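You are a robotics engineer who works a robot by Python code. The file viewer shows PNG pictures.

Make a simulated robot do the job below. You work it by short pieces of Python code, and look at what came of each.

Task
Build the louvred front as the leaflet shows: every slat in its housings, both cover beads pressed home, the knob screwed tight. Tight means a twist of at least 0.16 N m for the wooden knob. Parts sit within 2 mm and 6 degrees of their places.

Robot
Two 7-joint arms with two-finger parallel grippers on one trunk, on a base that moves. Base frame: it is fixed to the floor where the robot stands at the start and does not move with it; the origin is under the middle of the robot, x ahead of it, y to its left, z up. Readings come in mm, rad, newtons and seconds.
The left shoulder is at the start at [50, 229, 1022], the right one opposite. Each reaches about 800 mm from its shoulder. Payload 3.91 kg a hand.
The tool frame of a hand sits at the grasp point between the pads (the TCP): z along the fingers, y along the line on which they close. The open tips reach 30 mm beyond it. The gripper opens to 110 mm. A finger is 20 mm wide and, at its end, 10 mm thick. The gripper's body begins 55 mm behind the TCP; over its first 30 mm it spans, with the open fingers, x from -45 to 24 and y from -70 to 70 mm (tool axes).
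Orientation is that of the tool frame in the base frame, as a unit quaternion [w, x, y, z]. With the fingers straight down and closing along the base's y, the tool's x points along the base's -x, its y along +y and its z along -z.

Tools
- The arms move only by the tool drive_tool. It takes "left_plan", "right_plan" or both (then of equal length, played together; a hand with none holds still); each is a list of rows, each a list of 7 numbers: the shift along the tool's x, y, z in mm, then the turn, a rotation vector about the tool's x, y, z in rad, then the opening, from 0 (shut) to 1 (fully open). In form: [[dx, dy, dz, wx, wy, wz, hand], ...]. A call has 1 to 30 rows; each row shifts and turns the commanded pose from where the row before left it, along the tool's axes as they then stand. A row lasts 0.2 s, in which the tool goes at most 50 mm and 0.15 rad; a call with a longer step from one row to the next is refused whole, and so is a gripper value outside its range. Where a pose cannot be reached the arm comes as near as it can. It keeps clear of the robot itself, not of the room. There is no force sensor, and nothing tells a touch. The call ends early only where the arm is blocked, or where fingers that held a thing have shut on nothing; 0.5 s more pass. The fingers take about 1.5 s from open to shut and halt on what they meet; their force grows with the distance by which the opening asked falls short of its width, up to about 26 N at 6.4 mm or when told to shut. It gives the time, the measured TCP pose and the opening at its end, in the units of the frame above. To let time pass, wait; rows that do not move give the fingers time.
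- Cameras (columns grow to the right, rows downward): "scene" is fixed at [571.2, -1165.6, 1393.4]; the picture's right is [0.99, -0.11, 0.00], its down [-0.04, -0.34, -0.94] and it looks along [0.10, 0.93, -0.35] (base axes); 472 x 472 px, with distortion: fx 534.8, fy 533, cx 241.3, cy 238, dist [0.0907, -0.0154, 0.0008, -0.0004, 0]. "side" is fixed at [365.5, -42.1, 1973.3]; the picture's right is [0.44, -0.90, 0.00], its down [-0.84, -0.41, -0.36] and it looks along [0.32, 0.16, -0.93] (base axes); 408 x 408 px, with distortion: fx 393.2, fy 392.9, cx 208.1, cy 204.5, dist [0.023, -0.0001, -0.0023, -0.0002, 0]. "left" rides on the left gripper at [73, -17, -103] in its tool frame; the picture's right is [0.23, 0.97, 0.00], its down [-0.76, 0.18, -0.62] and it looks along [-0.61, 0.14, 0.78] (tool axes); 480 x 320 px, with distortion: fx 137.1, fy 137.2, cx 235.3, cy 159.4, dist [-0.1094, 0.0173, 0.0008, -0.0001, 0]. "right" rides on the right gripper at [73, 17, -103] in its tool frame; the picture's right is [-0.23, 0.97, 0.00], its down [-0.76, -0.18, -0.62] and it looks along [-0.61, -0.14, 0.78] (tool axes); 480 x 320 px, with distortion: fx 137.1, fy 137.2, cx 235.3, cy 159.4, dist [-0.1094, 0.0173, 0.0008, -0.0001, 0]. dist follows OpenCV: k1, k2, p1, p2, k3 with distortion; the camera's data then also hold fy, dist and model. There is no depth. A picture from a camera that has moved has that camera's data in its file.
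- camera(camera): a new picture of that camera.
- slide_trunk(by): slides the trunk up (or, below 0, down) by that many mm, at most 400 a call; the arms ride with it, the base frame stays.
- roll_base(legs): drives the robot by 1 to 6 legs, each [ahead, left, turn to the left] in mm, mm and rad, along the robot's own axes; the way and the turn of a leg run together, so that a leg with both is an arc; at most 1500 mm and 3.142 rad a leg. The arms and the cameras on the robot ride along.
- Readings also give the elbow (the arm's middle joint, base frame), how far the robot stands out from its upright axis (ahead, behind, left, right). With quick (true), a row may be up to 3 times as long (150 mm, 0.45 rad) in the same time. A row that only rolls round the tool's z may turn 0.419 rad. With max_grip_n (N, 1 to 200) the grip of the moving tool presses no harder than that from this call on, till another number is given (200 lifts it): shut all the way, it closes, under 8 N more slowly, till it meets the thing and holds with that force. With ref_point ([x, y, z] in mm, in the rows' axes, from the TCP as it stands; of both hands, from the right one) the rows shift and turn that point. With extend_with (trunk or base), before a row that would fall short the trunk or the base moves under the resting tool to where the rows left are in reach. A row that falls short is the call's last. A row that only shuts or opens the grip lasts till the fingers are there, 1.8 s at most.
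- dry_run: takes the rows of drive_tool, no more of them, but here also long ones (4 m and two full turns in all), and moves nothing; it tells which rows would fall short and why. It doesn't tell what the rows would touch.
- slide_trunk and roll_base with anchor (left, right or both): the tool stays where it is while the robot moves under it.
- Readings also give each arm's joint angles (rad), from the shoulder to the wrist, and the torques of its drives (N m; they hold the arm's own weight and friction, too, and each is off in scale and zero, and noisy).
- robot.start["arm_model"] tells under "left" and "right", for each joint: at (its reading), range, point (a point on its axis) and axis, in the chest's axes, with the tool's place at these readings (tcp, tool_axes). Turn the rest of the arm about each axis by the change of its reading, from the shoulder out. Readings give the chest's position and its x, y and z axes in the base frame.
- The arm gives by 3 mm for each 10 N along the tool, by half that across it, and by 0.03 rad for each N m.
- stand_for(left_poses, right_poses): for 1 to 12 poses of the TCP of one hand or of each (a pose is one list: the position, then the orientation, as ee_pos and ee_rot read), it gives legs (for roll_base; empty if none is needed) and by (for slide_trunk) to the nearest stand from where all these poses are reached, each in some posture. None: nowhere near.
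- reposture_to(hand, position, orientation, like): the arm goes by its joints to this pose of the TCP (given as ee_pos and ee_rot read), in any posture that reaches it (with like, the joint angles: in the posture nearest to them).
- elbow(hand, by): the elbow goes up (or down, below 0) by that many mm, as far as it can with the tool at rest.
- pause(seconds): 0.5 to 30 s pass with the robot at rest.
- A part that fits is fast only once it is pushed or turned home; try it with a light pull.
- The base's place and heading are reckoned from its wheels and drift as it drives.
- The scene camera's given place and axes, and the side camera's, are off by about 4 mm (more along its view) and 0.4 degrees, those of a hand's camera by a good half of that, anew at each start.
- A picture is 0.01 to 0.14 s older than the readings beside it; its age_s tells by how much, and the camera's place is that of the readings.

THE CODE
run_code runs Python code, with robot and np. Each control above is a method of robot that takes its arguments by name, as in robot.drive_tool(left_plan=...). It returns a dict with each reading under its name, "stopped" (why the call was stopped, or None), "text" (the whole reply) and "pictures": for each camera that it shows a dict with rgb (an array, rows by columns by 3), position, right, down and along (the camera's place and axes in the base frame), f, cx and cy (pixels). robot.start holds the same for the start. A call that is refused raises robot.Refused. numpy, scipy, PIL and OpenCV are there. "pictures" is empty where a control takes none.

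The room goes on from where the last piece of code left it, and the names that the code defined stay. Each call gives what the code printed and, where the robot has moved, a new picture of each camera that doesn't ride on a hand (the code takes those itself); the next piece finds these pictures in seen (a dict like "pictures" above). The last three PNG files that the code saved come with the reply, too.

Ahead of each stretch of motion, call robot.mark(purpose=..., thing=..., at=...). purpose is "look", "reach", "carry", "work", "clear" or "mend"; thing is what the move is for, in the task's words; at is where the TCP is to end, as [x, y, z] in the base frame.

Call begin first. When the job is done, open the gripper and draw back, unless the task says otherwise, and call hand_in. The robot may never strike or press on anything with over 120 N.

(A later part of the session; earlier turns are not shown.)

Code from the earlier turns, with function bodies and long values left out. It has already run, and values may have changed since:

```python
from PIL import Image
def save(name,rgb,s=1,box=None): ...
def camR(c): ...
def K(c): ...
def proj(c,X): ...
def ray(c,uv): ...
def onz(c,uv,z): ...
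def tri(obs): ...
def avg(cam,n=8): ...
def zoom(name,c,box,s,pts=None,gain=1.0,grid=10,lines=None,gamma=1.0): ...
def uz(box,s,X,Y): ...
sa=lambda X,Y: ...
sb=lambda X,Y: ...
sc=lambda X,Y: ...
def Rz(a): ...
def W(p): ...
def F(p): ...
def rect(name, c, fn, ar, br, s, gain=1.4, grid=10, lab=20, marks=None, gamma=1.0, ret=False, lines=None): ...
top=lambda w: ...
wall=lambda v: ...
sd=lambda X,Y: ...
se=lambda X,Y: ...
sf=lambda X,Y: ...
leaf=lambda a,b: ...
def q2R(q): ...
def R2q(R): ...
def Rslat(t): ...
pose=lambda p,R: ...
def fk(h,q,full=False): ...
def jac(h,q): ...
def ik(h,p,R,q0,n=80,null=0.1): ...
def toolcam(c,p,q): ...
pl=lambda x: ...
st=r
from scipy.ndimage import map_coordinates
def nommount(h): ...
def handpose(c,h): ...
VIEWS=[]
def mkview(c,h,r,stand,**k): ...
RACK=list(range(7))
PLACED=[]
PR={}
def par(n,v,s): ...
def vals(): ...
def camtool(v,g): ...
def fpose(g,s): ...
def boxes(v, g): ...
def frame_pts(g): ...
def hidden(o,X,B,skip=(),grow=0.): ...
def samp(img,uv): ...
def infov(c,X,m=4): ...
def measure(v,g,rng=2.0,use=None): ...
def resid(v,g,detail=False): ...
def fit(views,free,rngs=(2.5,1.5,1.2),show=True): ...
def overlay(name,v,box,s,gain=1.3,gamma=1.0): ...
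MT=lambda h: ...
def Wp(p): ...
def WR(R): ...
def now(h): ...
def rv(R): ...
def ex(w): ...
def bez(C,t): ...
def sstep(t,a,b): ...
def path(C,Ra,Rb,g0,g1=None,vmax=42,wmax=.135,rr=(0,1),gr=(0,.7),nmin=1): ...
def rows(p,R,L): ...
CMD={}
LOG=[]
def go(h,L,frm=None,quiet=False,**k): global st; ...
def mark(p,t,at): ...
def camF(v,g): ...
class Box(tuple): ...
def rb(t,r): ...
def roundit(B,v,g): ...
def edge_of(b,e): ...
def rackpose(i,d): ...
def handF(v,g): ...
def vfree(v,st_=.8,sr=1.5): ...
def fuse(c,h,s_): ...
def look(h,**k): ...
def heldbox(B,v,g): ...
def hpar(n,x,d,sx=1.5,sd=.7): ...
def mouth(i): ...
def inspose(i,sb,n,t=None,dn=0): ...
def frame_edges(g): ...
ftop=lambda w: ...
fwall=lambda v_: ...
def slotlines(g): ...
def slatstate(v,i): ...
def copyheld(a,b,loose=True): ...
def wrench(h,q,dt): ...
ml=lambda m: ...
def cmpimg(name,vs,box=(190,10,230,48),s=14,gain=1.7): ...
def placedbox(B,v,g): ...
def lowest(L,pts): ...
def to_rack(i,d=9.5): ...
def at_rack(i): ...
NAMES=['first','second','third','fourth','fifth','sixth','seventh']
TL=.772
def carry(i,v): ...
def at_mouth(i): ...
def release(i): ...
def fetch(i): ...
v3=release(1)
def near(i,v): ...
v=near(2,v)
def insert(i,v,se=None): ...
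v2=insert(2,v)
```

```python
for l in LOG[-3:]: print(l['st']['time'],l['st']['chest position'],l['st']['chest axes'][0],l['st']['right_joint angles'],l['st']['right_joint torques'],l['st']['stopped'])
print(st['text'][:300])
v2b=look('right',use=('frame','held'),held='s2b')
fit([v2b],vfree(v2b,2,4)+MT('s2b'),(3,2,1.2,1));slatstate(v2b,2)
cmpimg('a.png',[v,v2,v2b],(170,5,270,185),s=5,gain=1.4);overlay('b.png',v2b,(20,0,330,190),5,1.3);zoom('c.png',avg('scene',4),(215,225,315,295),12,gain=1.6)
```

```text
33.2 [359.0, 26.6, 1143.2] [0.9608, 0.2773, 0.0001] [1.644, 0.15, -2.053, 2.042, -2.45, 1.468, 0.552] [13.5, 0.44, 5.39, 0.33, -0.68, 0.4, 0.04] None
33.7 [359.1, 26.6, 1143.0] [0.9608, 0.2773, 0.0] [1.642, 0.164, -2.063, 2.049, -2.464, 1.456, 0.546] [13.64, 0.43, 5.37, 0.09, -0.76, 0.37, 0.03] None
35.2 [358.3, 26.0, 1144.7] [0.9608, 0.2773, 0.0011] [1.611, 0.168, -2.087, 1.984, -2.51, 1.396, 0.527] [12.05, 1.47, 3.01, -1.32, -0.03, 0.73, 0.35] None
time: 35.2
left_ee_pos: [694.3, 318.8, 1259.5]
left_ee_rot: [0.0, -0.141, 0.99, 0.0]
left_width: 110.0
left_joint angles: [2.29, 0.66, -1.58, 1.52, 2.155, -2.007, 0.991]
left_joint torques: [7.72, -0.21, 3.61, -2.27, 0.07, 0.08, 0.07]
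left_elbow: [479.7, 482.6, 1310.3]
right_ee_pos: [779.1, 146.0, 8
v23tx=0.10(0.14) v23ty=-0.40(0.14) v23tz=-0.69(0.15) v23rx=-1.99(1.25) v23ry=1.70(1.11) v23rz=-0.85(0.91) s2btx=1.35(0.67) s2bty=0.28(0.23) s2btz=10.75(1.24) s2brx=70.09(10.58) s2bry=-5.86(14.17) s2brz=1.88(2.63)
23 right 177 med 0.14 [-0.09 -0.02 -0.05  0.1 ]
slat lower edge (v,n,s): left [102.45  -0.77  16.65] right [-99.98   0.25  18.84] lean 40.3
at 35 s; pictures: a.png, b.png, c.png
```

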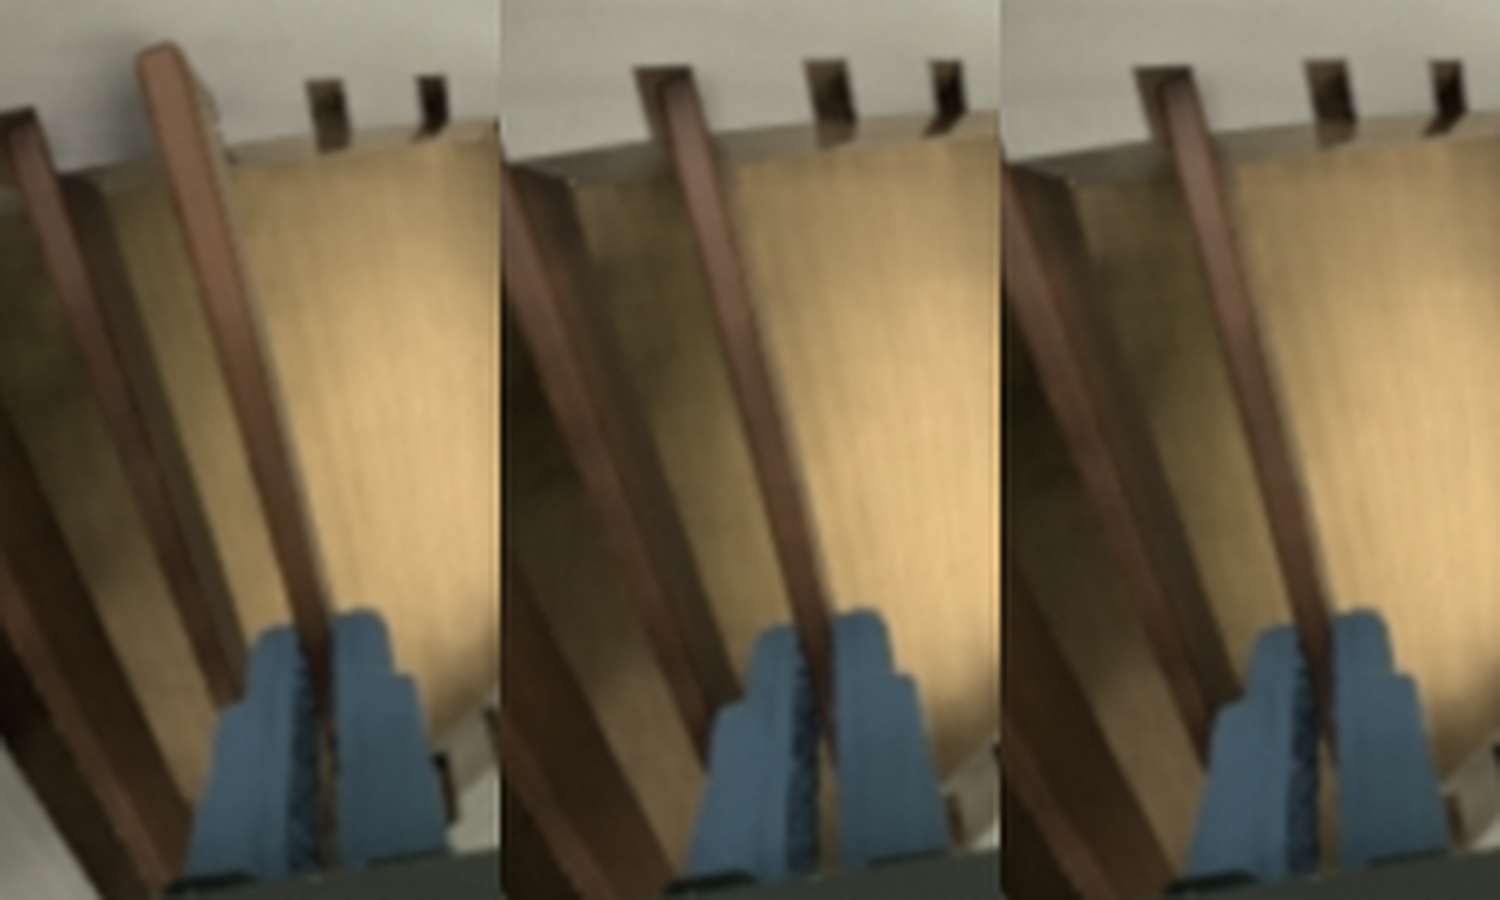

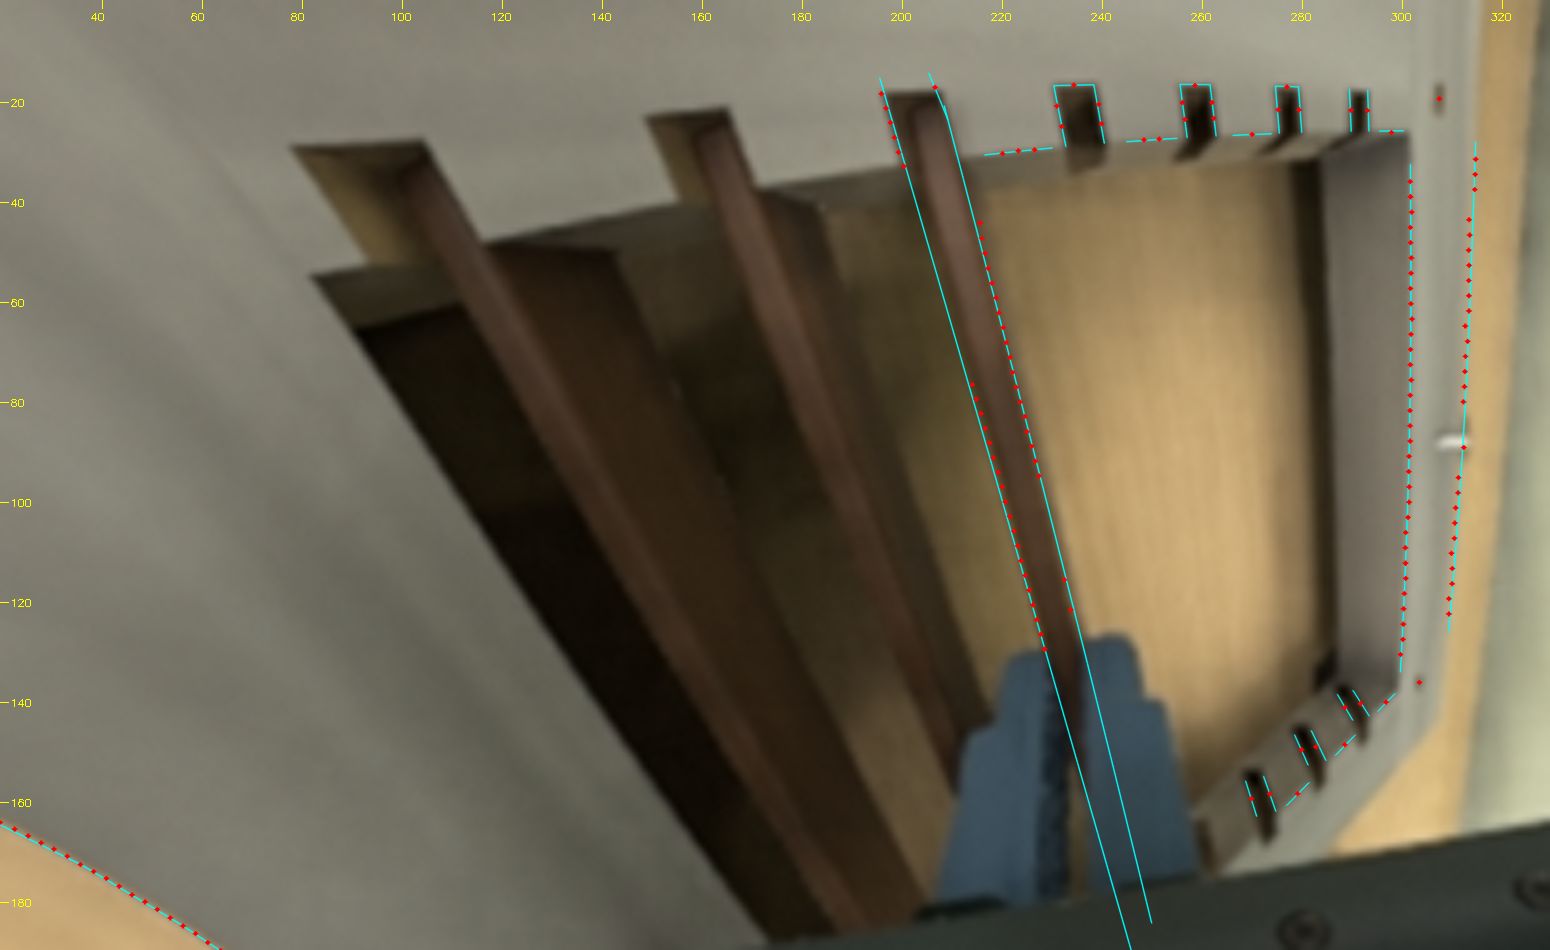

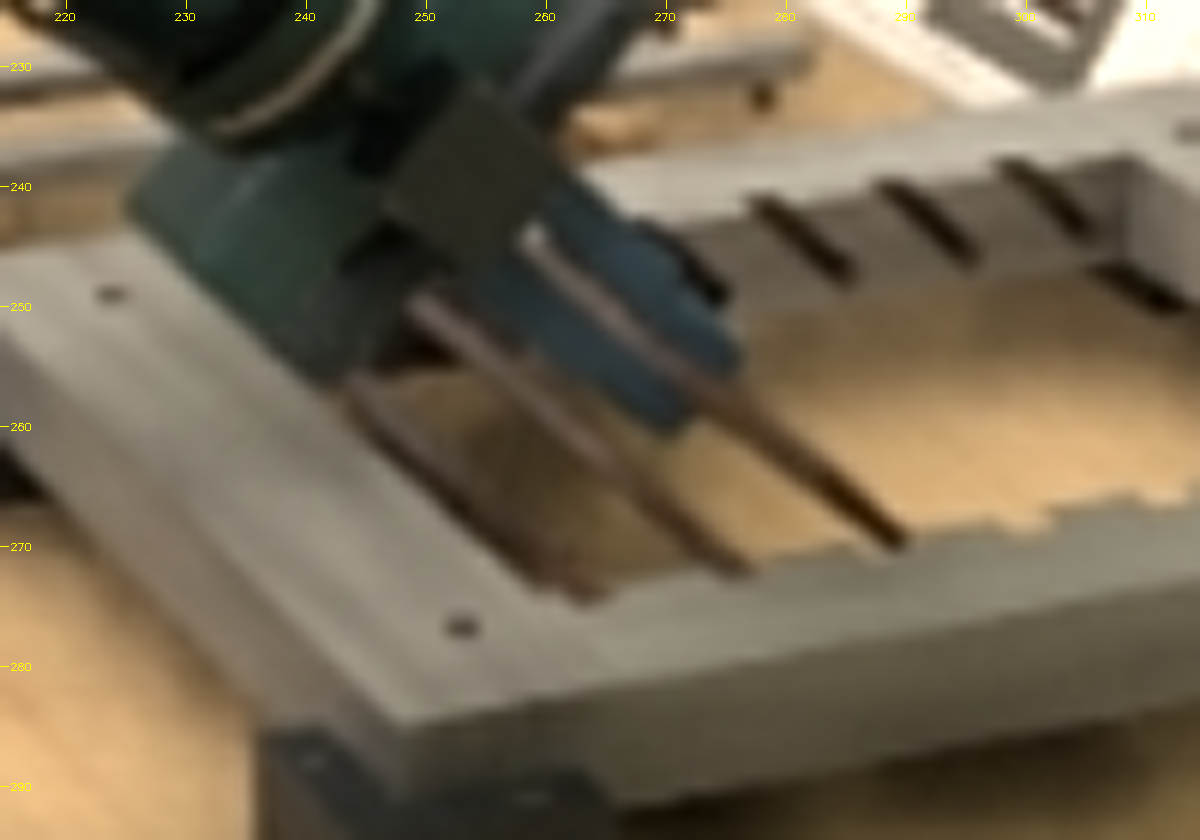

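```python
p,R=CMD['right'];pe=p-R[:,2]*4-R[:,1]*.7
mark("mend","third slat",pe)
go('right',[(pe,R,0),(pe,R,10.5)]);PLACED.append(2)
v3=look('right',use=('frame',));fit([v3],vfree(v3,1,2.5),(2,1.2,1),False)
print(handF(v3,vals())[0],pe,1000*rv(R.T@handF(v3,vals())[1]))
cmpimg('a.png',[v2,v3],(150,5,270,185),s=6,gain=1.4);zoom('b.png',avg('side',4),(160,165,255,235),12,gain=1.6);zoom('c.png',avg('scene',4),(215,225,315,295),12,gain=1.6)
```

```text
t 36.4 n 2 stop None at [-64.9   -2.63  20.74] err(tool) [-1.17 -0.09 -0.21] rot mrad [0.06 6.21 3.13] read-cam [-1.59  1.03 -0.39] w 10.1 
   q [1.607, 0.173, -2.087, 1.991, -2.51, 1.401, 0.536] tq [12.35, -1.2, 4.97, 0.89, -0.39, 0.08, 0.14] chest [359.2, 26.4, 1143.3]
[-64.53  -3.34  20.61] [-64.69  -1.46  20.66] [1.66 5.37 3.81]
at 36 s; pictures: scene, side, a.png, b.png, c.png
```

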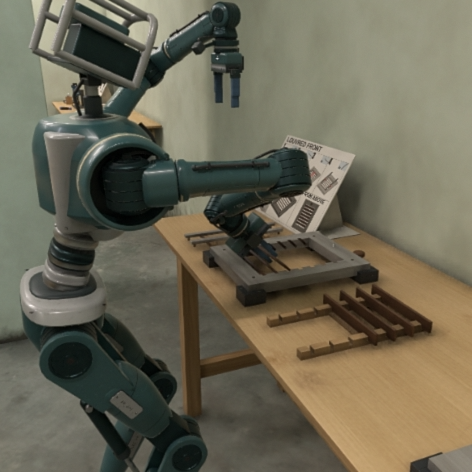

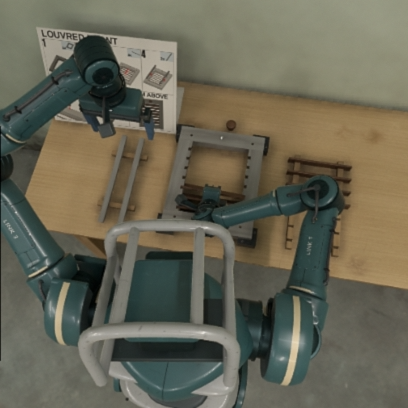

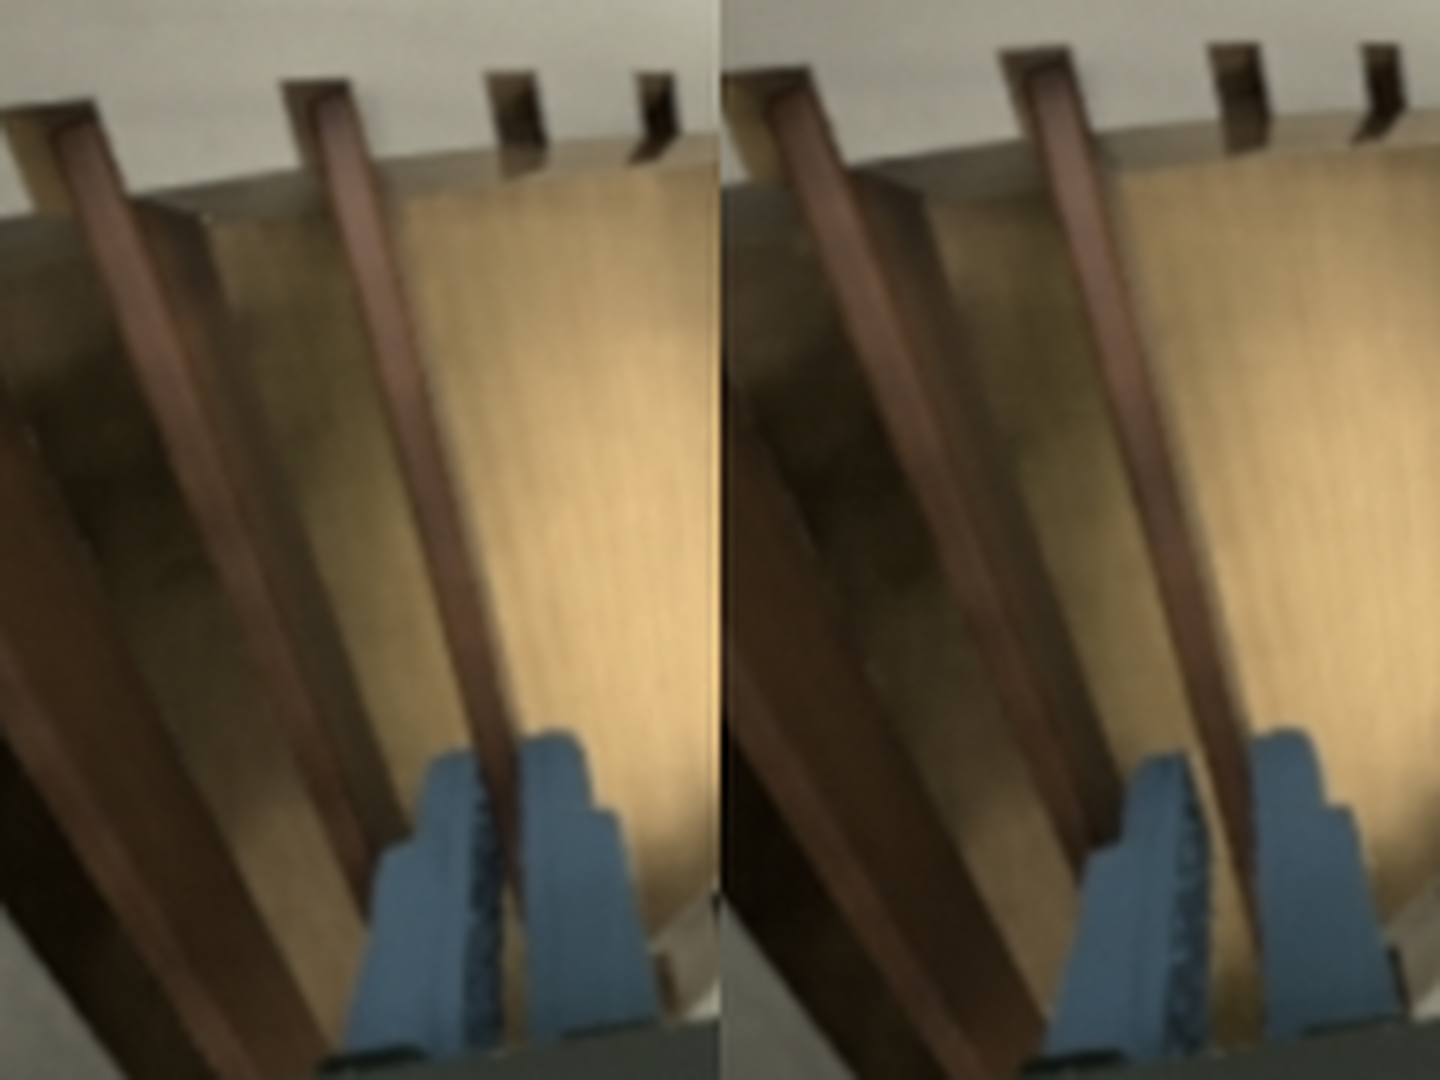

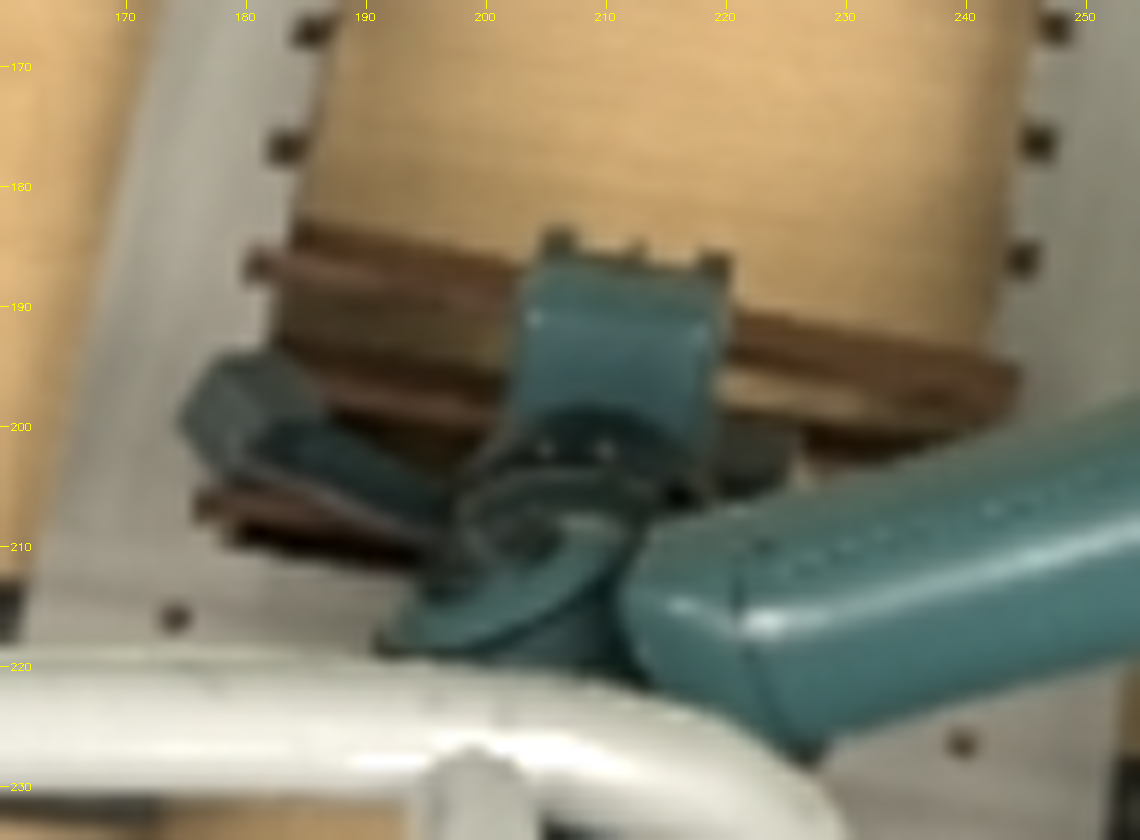

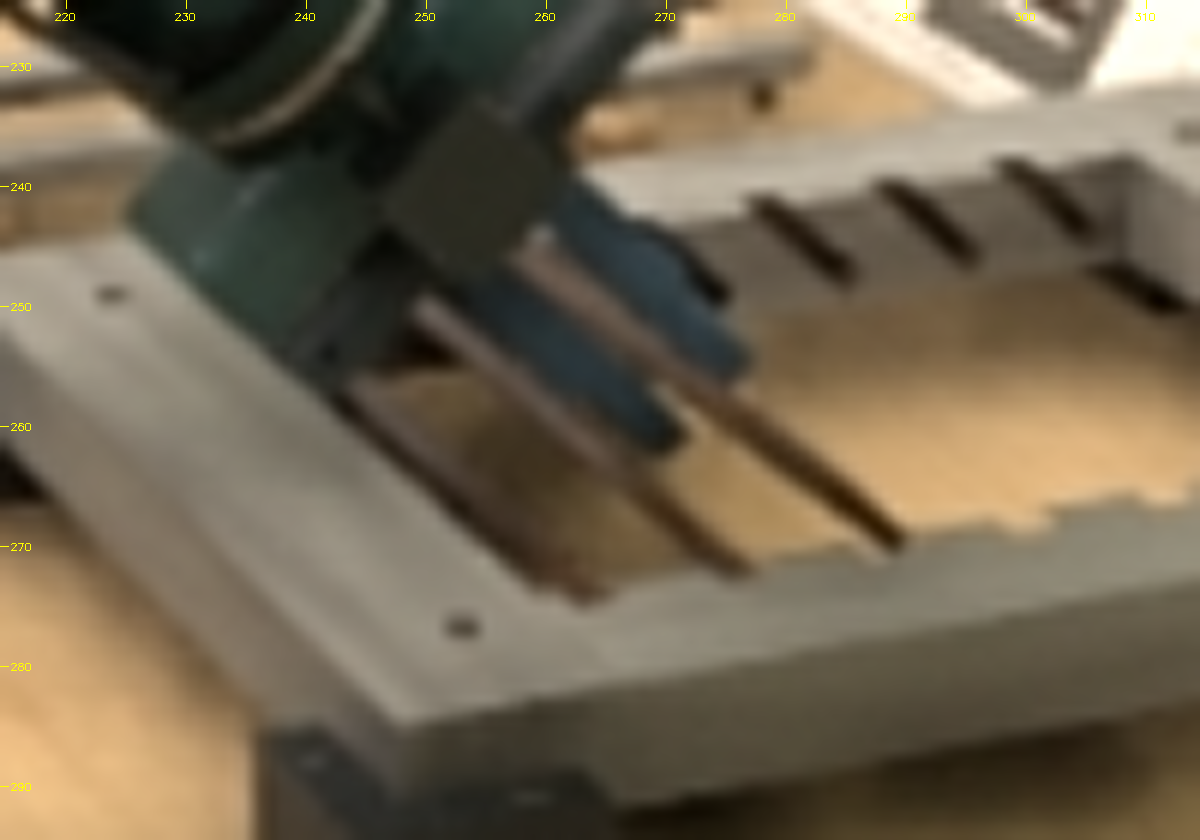

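```python
def fixedview(h,**k):
    v=dict(c=avg(h,6),h=h,stand=0,id=len(VIEWS),rack=list(RACK),placed=list(PLACED),held=None);v.update(k);VIEWS.append(v);return v
vs=fixedview('side');vc=fixedview('scene');g=vals();A=Rslat(g['TH']/1000)
def slotplane(i,n=0): return lambda a,b:mouth(i)+np.c_[a,0*a+n,b]@A.T
out=[[(101.9,-3.6),(101.9,31.5),(-101.9,31.5),(-101.9,-3.6)],[(93,3.6),(101.9,3.6)],[(-93,3.6),(-101.9,3.6)]]
ims=[rect(None,camF(vs,g),slotplane(2,0),(120,-120),(-45,45),6,gain=1.6,lines=out)]
vl=look('left',use=('frame',));fit([vl],vfree(vl,1.5,3),(2,1.2),False);g=vals()
ims.append(rect(None,camF(vl,g),slotplane(2,0),(120,-120),(-45,45),6,gain=1.6,lines=out))
Image.fromarray(np.vstack(ims)).save('a.png')
ml2=lambda m:[[(-93,m-5.05),(-101.9,m-5.05),(-101.9,m+5.05),(-93,m+5.05)]]
ftop2=lambda w:(lambda v_,u:np.c_[u,v_,0*u+w])
rect('b.png',camF(vs,g),ftop2(0),(-50,-130),(5,-85),10,gain=1.6,grid=5,lab=10,lines=ml2(mouth(2)[0])+ml2(mouth(3)[0]))
rect('c.png',camF(vc,g),fwall(-101.9),(-100,0),(30,-15),12,gain=1.6,grid=5,lab=10,lines=[[l[0]-(l[1]-l[0]),l[1]] for l in slotlines(g)])
```

```text
at 36 s; pictures: a.png, b.png, c.png
```

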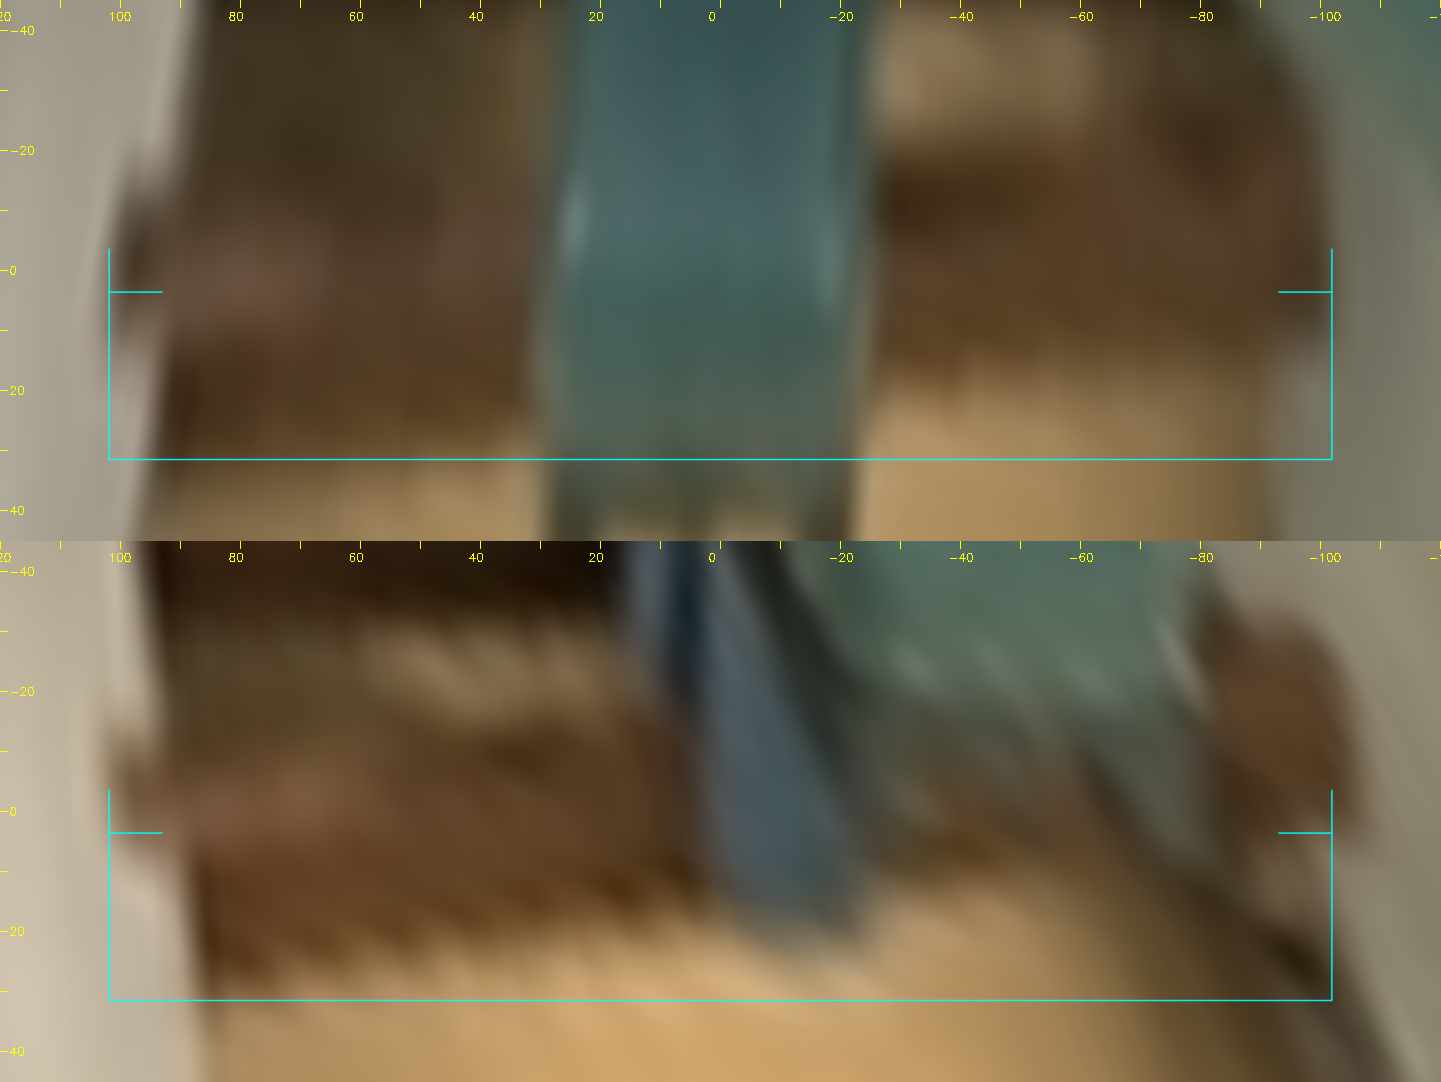

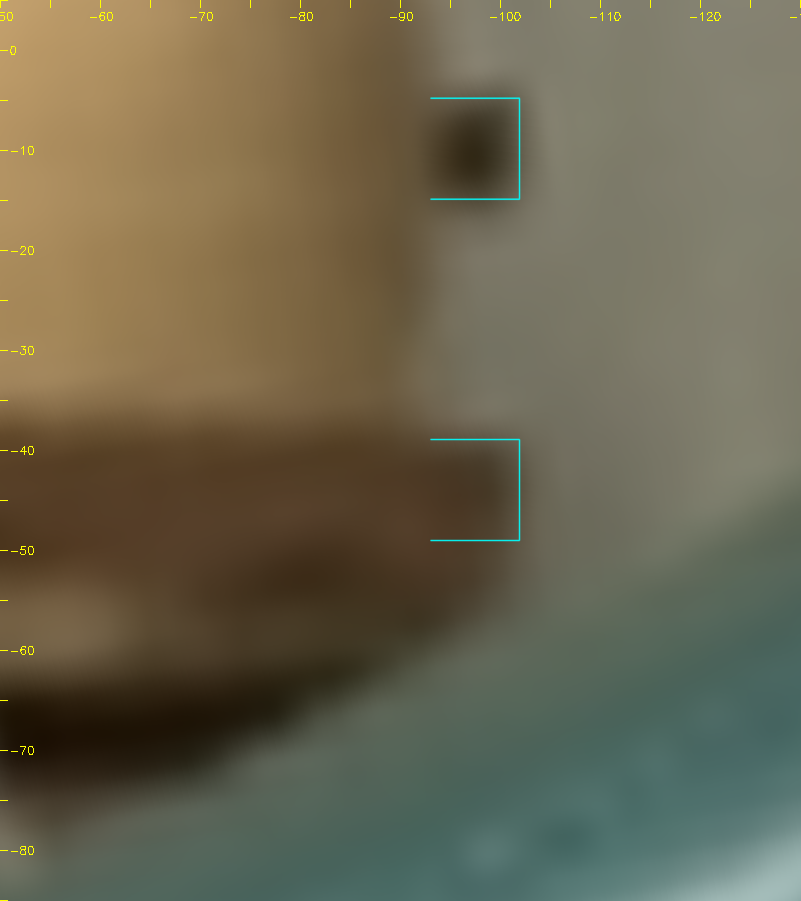

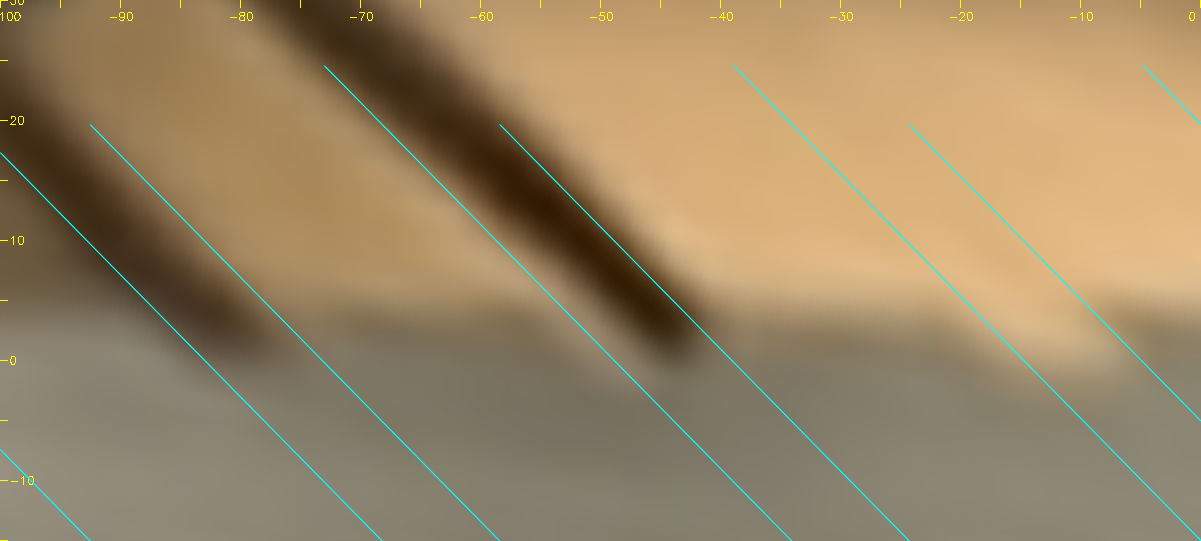

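```python
PLACED.remove(2)
p,R=handF(v3,vals());p1=p+A[:,1]*1.2;R1_=R@ex([0,0,-.008])
mark("mend","third slat",inspose(2,20,'s2',TL)[0])
go('right',[(p1,R1_,0)],frm=(p,R))
n='s2m';hpar(n,1.0,13.3,2,1);par(n+'ry',-160,8)
v=look('right',use=('frame',),held=n);fit([v],vfree(v,1,2.5),(2,1.2,1),False)
p,R=handF(v,vals());g=vals()
# slat pose from its contacts: upper left corner at the end wall, lower left on the housing's floor, lower right on the stile
ang=-.156;Q=A@ex([0,ang,0]);ul=mouth(2)+A@[101.8,0,31.5-g['SW']*np.cos(ang)];tc=ul-Q[:,0]*g['SL']/2
o=(tc-p)@R;ry=rv(R.T@Q)[1];tx=o[0]/np.cos(ry);par(n+'tx',tx,1);par(n+'tz',30-(o[2]+tx*np.sin(ry)),.7);par(n+'ry',ry*1000,6);print(tx,PR[n+'tz'],ry)
slatstate(v,2)
def inspose(i,sb,n,t=None,dn=0,dv=0,lead=0):
    g=vals();th=g['TH']/1000;t=th if t is None else t;Rs=Rslat(t)@ex([0,-lead/g['SL'],0]);A=Rslat(th)
    Q=ex(np.array([0,g[n+'ry'],g[n+'rz']])/1000);R=Rs@Q.T
    b=np.array([0,g[n+'ty'],30-g[n+'tz']])+ex(np.array([g[n+'r'+a] for a in'xyz'])/1000)@[g[n+'tx'],0,g['SW']]
    return mouth(i)+A@[dv,dn,sb]-R@b,R
L=[inspose(2,sb,n,TL,dn,dv,ld)+(0,) for sb,dn,dv,ld in((11,.8,-2.8,28),(5,.4,-2.2,20),(1.5,.3,-1.4,15))]
print([(l[0]-p)@R for l in L])
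go('right',L,frm=(p,R))
v=look('right',use=('frame','held'),held=n);fit([v],vfree(v,1,2)+MT(n),(2.5,1.3,1));slatstate(v,2);p,R=handF(v,vals());print('cmd err',(p-v['cmd'][0])@R,1000*rv(v['cmd'][1].T@R))
overlay('a.png',v,(120,0,330,190),6,1.3);g=vals()
vc=fixedview('scene');rect('c.png',camF(vc,g),fwall(-101.9),(-100,0),(30,-15),12,gain=1.6,grid=5,lab=10,lines=[[l[0]-(l[1]-l[0]),l[1]] for l in slotlines(g)])
```

```text
t 37.0 n 1 stop None at [-65.1   -1.88  22.47] err(tool) [ 1.47 -0.3  -1.71] rot mrad [-1.64 -5.56  1.39] read-cam [-0.56  0.33  1.51] w 6.2 
   q [1.611, 0.168, -2.087, 1.988, -2.503, 1.407, 0.529] tq [12.31, -1.19, 4.61, 1.08, -0.06, 0.01, 0.13] chest [359.1, 26.4, 1143.3]
4.944189944244805 [13.361623453110994, 13.361623453110994, 0.7] -0.1638410642935565
slat lower edge (v,n,s): left [97.41 -0.21 31.5 ] right [-102.58    0.93    0.05] lean 44.3
[array([-0.98,  0.38, -4.77]), array([ -2.12,  -0.06, -10.68]), array([ -2.41,  -0.18, -14.09])]
t 38.0 n 3 stop None at [-74.48  -4.64  32.31] err(tool) [ 1.16  0.36 -0.7 ] rot mrad [-0.67  5.92 -4.05] read-cam [-0.8  -1.83  0.23] w 6.1 
   q [1.627, 0.234, -2.086, 2.075, -2.564, 1.356, 0.543] tq [14.0, -0.1, 5.42, 0.79, -0.62, 0.24, 0.01] chest [359.2, 26.4, 1143.2]
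v29tx=0.06(0.10) v29ty=-1.49(0.09) v29tz=-0.64(0.18) v29rx=-1.63(1.12) v29ry=0.50(1.11) v29rz=-7.19(0.57) s2mtx=5.12(0.35) s2mty=0.13(0.18) s2mtz=13.32(0.66) s2mrx=-4.84(7.85) s2mry=-164.64(5.73) s2mrz=2.77(2.30)
29 right 185 med 0.16 [ 0.13 -0.13 -0.06  0.16  0.08 -0.11]
slat lower edge (v,n,s): left [98.92 -0.12  9.32] right [-102.96   -0.75   -5.7 ] lean 44.5
cmd err [-0.82 -0.98  0.19] [0.47 0.64 0.45]
at 38 s; pictures: scene, side, a.png, c.png
```

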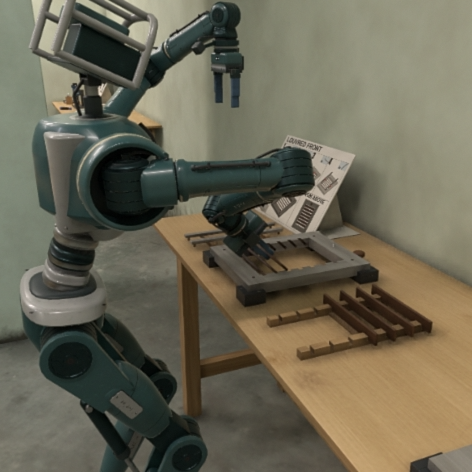

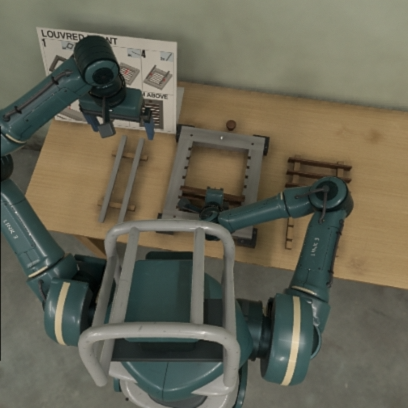

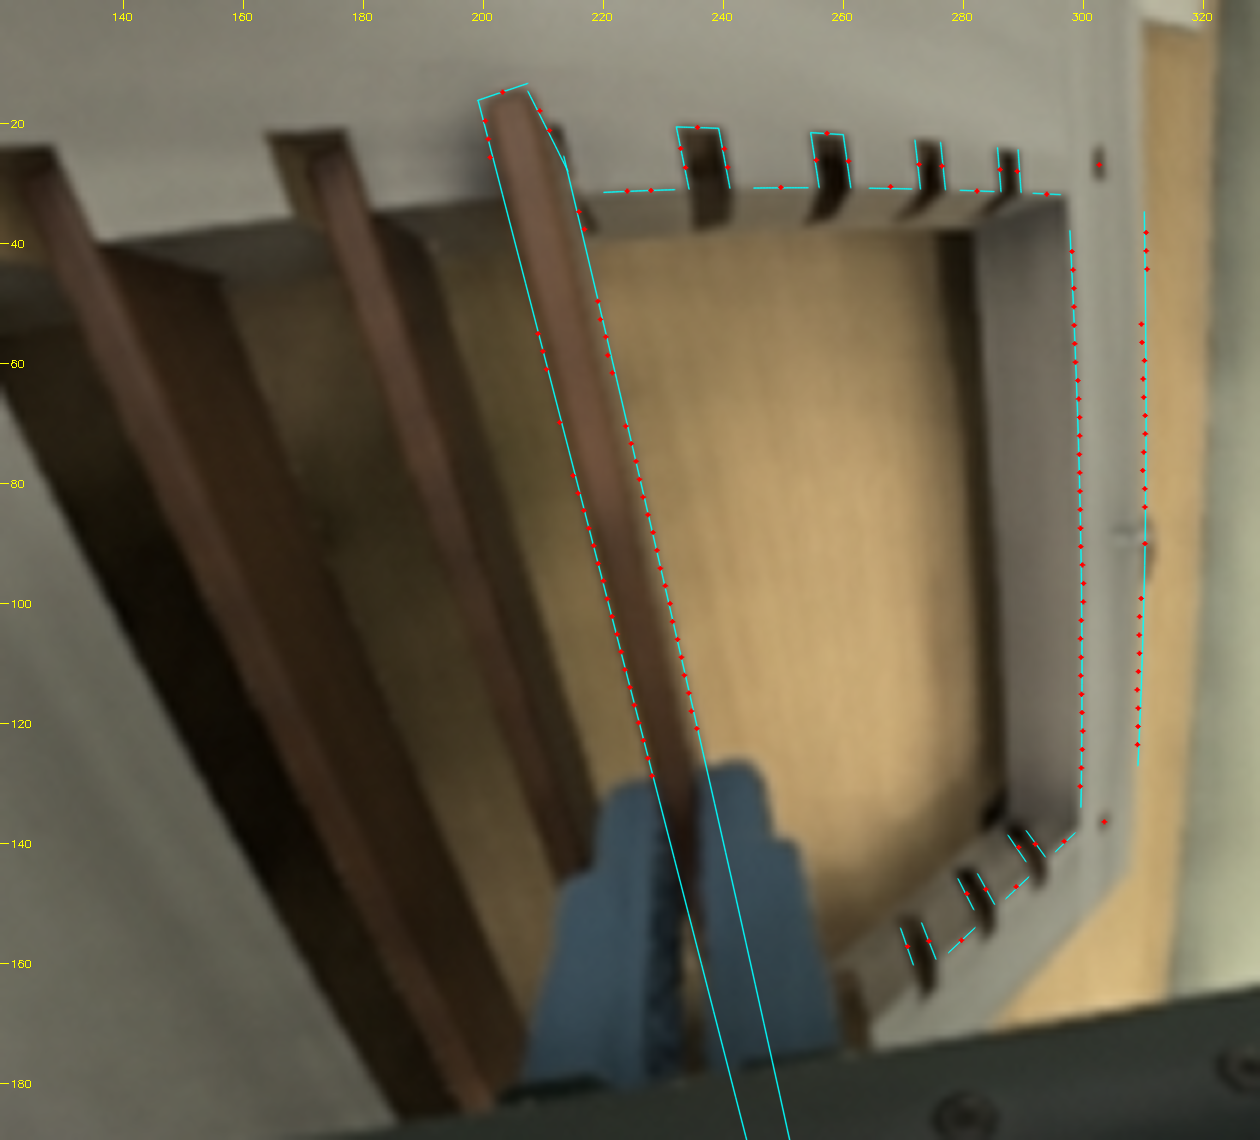

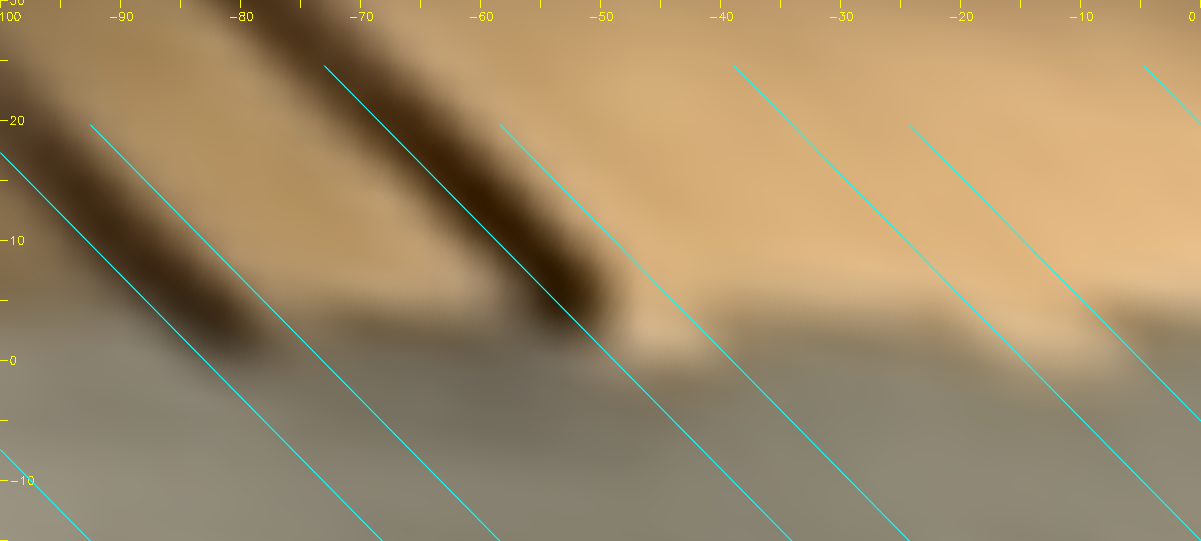

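```python
def inspose(i,sb,n,t=None,dn=0,dv=0,lead=0,rup=0):
    g=vals();th=g['TH']/1000;t=th if t is None else t;Rs=Rslat(t)@ex([0,-lead/g['SL'],-rup/g['SL']]);A=Rslat(th)
    Q=ex(np.array([0,g[n+'ry'],g[n+'rz']])/1000);R=Rs@Q.T
    b=np.array([0,g[n+'ty'],30-g[n+'tz']])+ex(np.array([g[n+'r'+a] for a in'xyz'])/1000)@[g[n+'tx'],0,g['SW']]
    return mouth(i)+A@[dv,dn,sb]-R@b,R
def checkin(i,n,v):
    v2=look('right',use=('frame','held'),held=n+'b');hf=copyheld(n,n+'b')
    fit([v2],vfree(v2,1,2.5)+hf,(2.5,1.2,1),False);slatstate(v2,i);g=vals();p,R=handF(v2,g);e=(p-v2['cmd'][0])@R;er=1000*rv(v2['cmd'][1].T@R)
    sl=np.array([g[k]-g[k2] for k,k2 in zip(hf,MT(n))])
    print('cmd err',e,er,'slip',sl,'wrench',wrench('right',v2['q'],np.array(v2['tq'])-np.array(v['tq']))[0],'w',st['right_width'])
    v2['ok']=abs(e[2])<2.5 and abs(sl[0])<.5 and abs(sl[2])<1 and not st['stopped'];return v2
p,R=handF(v,vals())
L=[inspose(2,sb,n,TL,dn,dv,ld,ru)+(0,) for sb,dn,dv,ld,ru in((.5,.6,.3,11,1.4),(1,.6,1.,9,1.4),(4.5,.1,1.,7,.6),(8,-.4,.7,5,.2),(13,-.3,.3,1,.2))]
go('right',L,frm=(p,R));v2=checkin(2,n,v);g=vals()
cmpimg('a.png',[v,v2],(150,5,270,185),s=6,gain=1.4)
vc=fixedview('scene');rect('c.png',camF(vc,g),fwall(-101.9),(-100,0),(30,-15),12,gain=1.6,grid=5,lab=10,lines=[[l[0]-(l[1]-l[0]),l[1]] for l in slotlines(g)])
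```

```text
t 39.4 n 5 stop None at [-66.77  -5.24  21.15] err(tool) [ 1.96 -1.1   1.01] rot mrad [-3.58  3.17 -1.31] read-cam [-1.79  2.33 -0.32] w 6.1 
   q [1.607, 0.281, -2.107, 2.066, -2.646, 1.264, 0.532] tq [13.88, -0.2, 5.54, 1.53, -0.39, 0.25, 0.1] chest [359.3, 26.5, 1143.2]
slat lower edge (v,n,s): left [101.53  -0.49  12.78] right [-100.92   -0.35   12.47] lean 44.1
cmd err [-0.14  0.04 -0.33] [-0.75  5.48 -1.  ] slip [ 0.02  0.01  0.04  7.37 -2.1   1.4 ] wrench [ 0.31  0.5   2.75 -0.08  0.06 -0.09] w 6.1
at 39 s; pictures: scene, side, a.png, c.png
```

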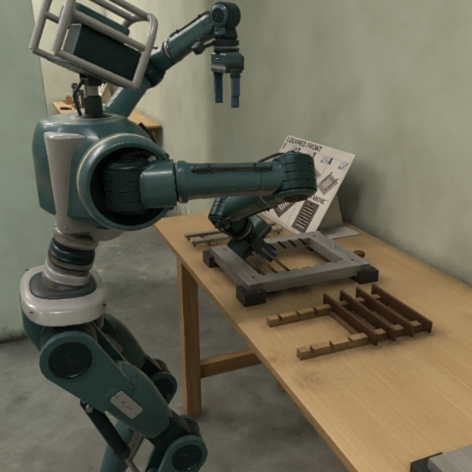

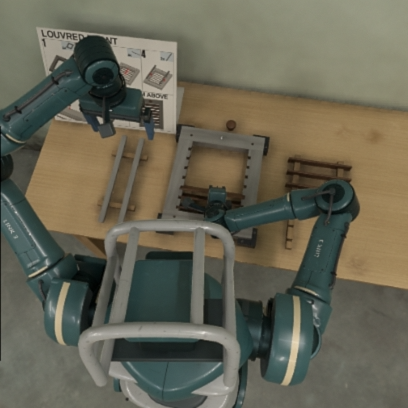

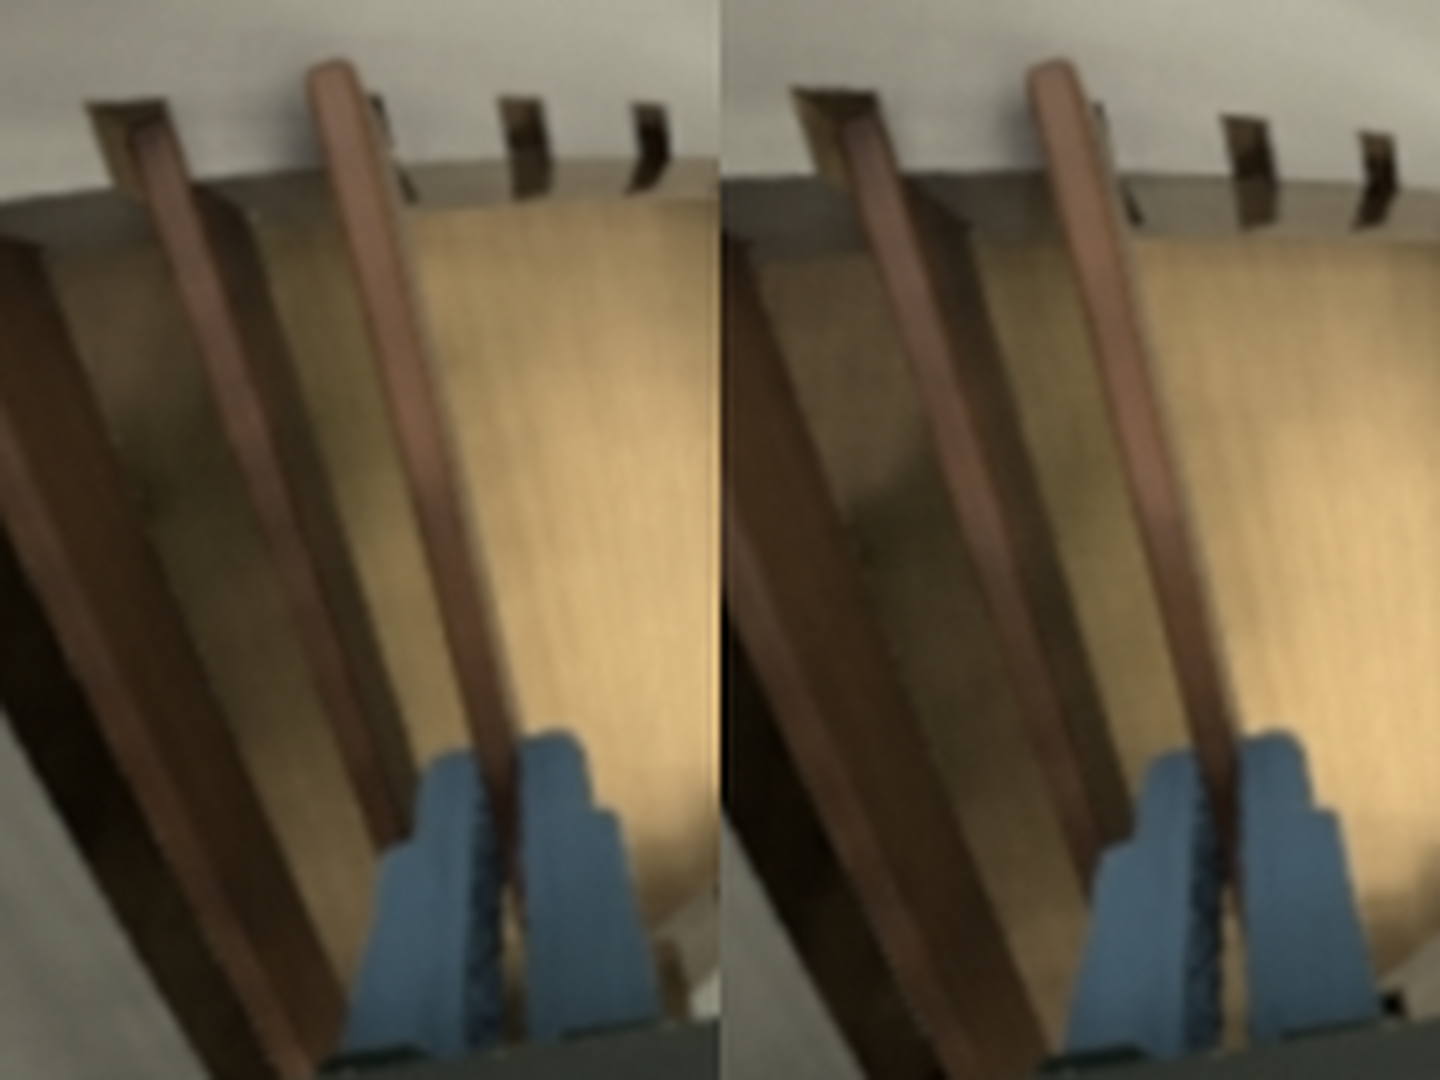

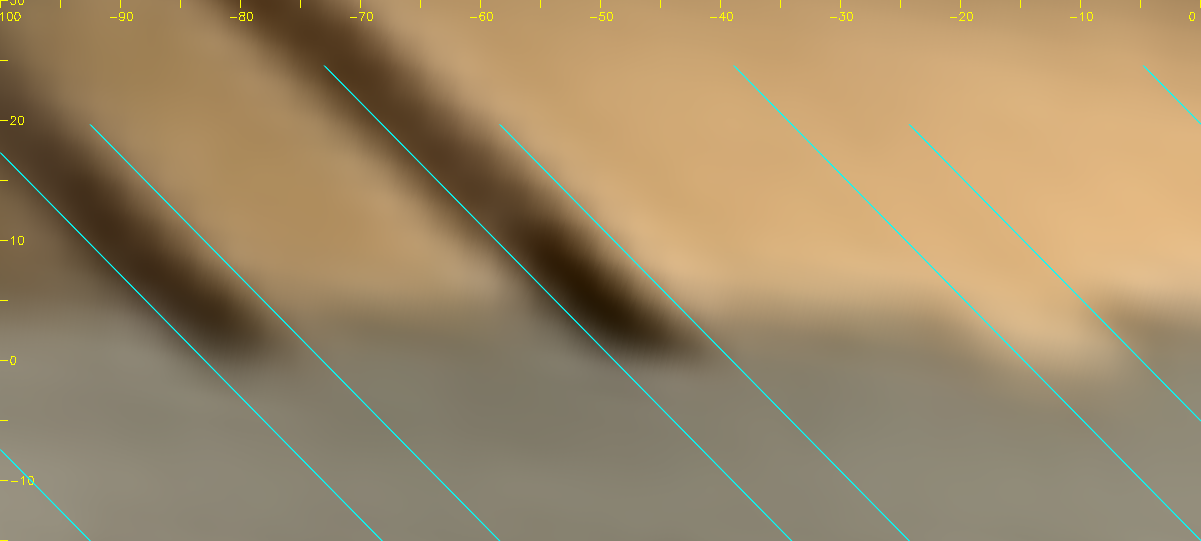

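```python
v3=release(2);cmpimg('a.png',[v2,v3],(130,0,290,70),s=5,gain=1.4)
def rightends(name,u0=-130,u1=110,s=6):
    g=vals();vc=fixedview('scene');return rect(name,camF(vc,g),fwall(-101.9),(u0,u1),(30,-15),s,gain=1.6,grid=5,lab=10,lines=[[l[0]-(l[1]-l[0]),l[1]] for l in slotlines(g)])
def endup(i):
    g=vals();c=camF(dict(c=avg('scene',2),h='scene',stand=0),g);A=Rslat(g['TH']/1000)
    uv=proj(c,mouth(i)+np.array([[-101.5,-.4,s] for s in(-8,-11,-14,-20)])@A.T)
    return np.array([map_coordinates(c['rgb'].mean(2),uv[:,::-1].T,order=1)])
print(endup(2),endup(1),endup(0));rightends('b.png')
zoom('c.png',avg('side',4),(160,165,255,235),12,gain=1.6)
```

```text
released 10.9 40.2
[[37.67 44.34 46.87 49.53]] [[35.09 36.45 34.95 30.72]] [[41.2  39.73 36.98 29.61]]
at 40 s; pictures: scene, side, a.png, b.png, c.png
```

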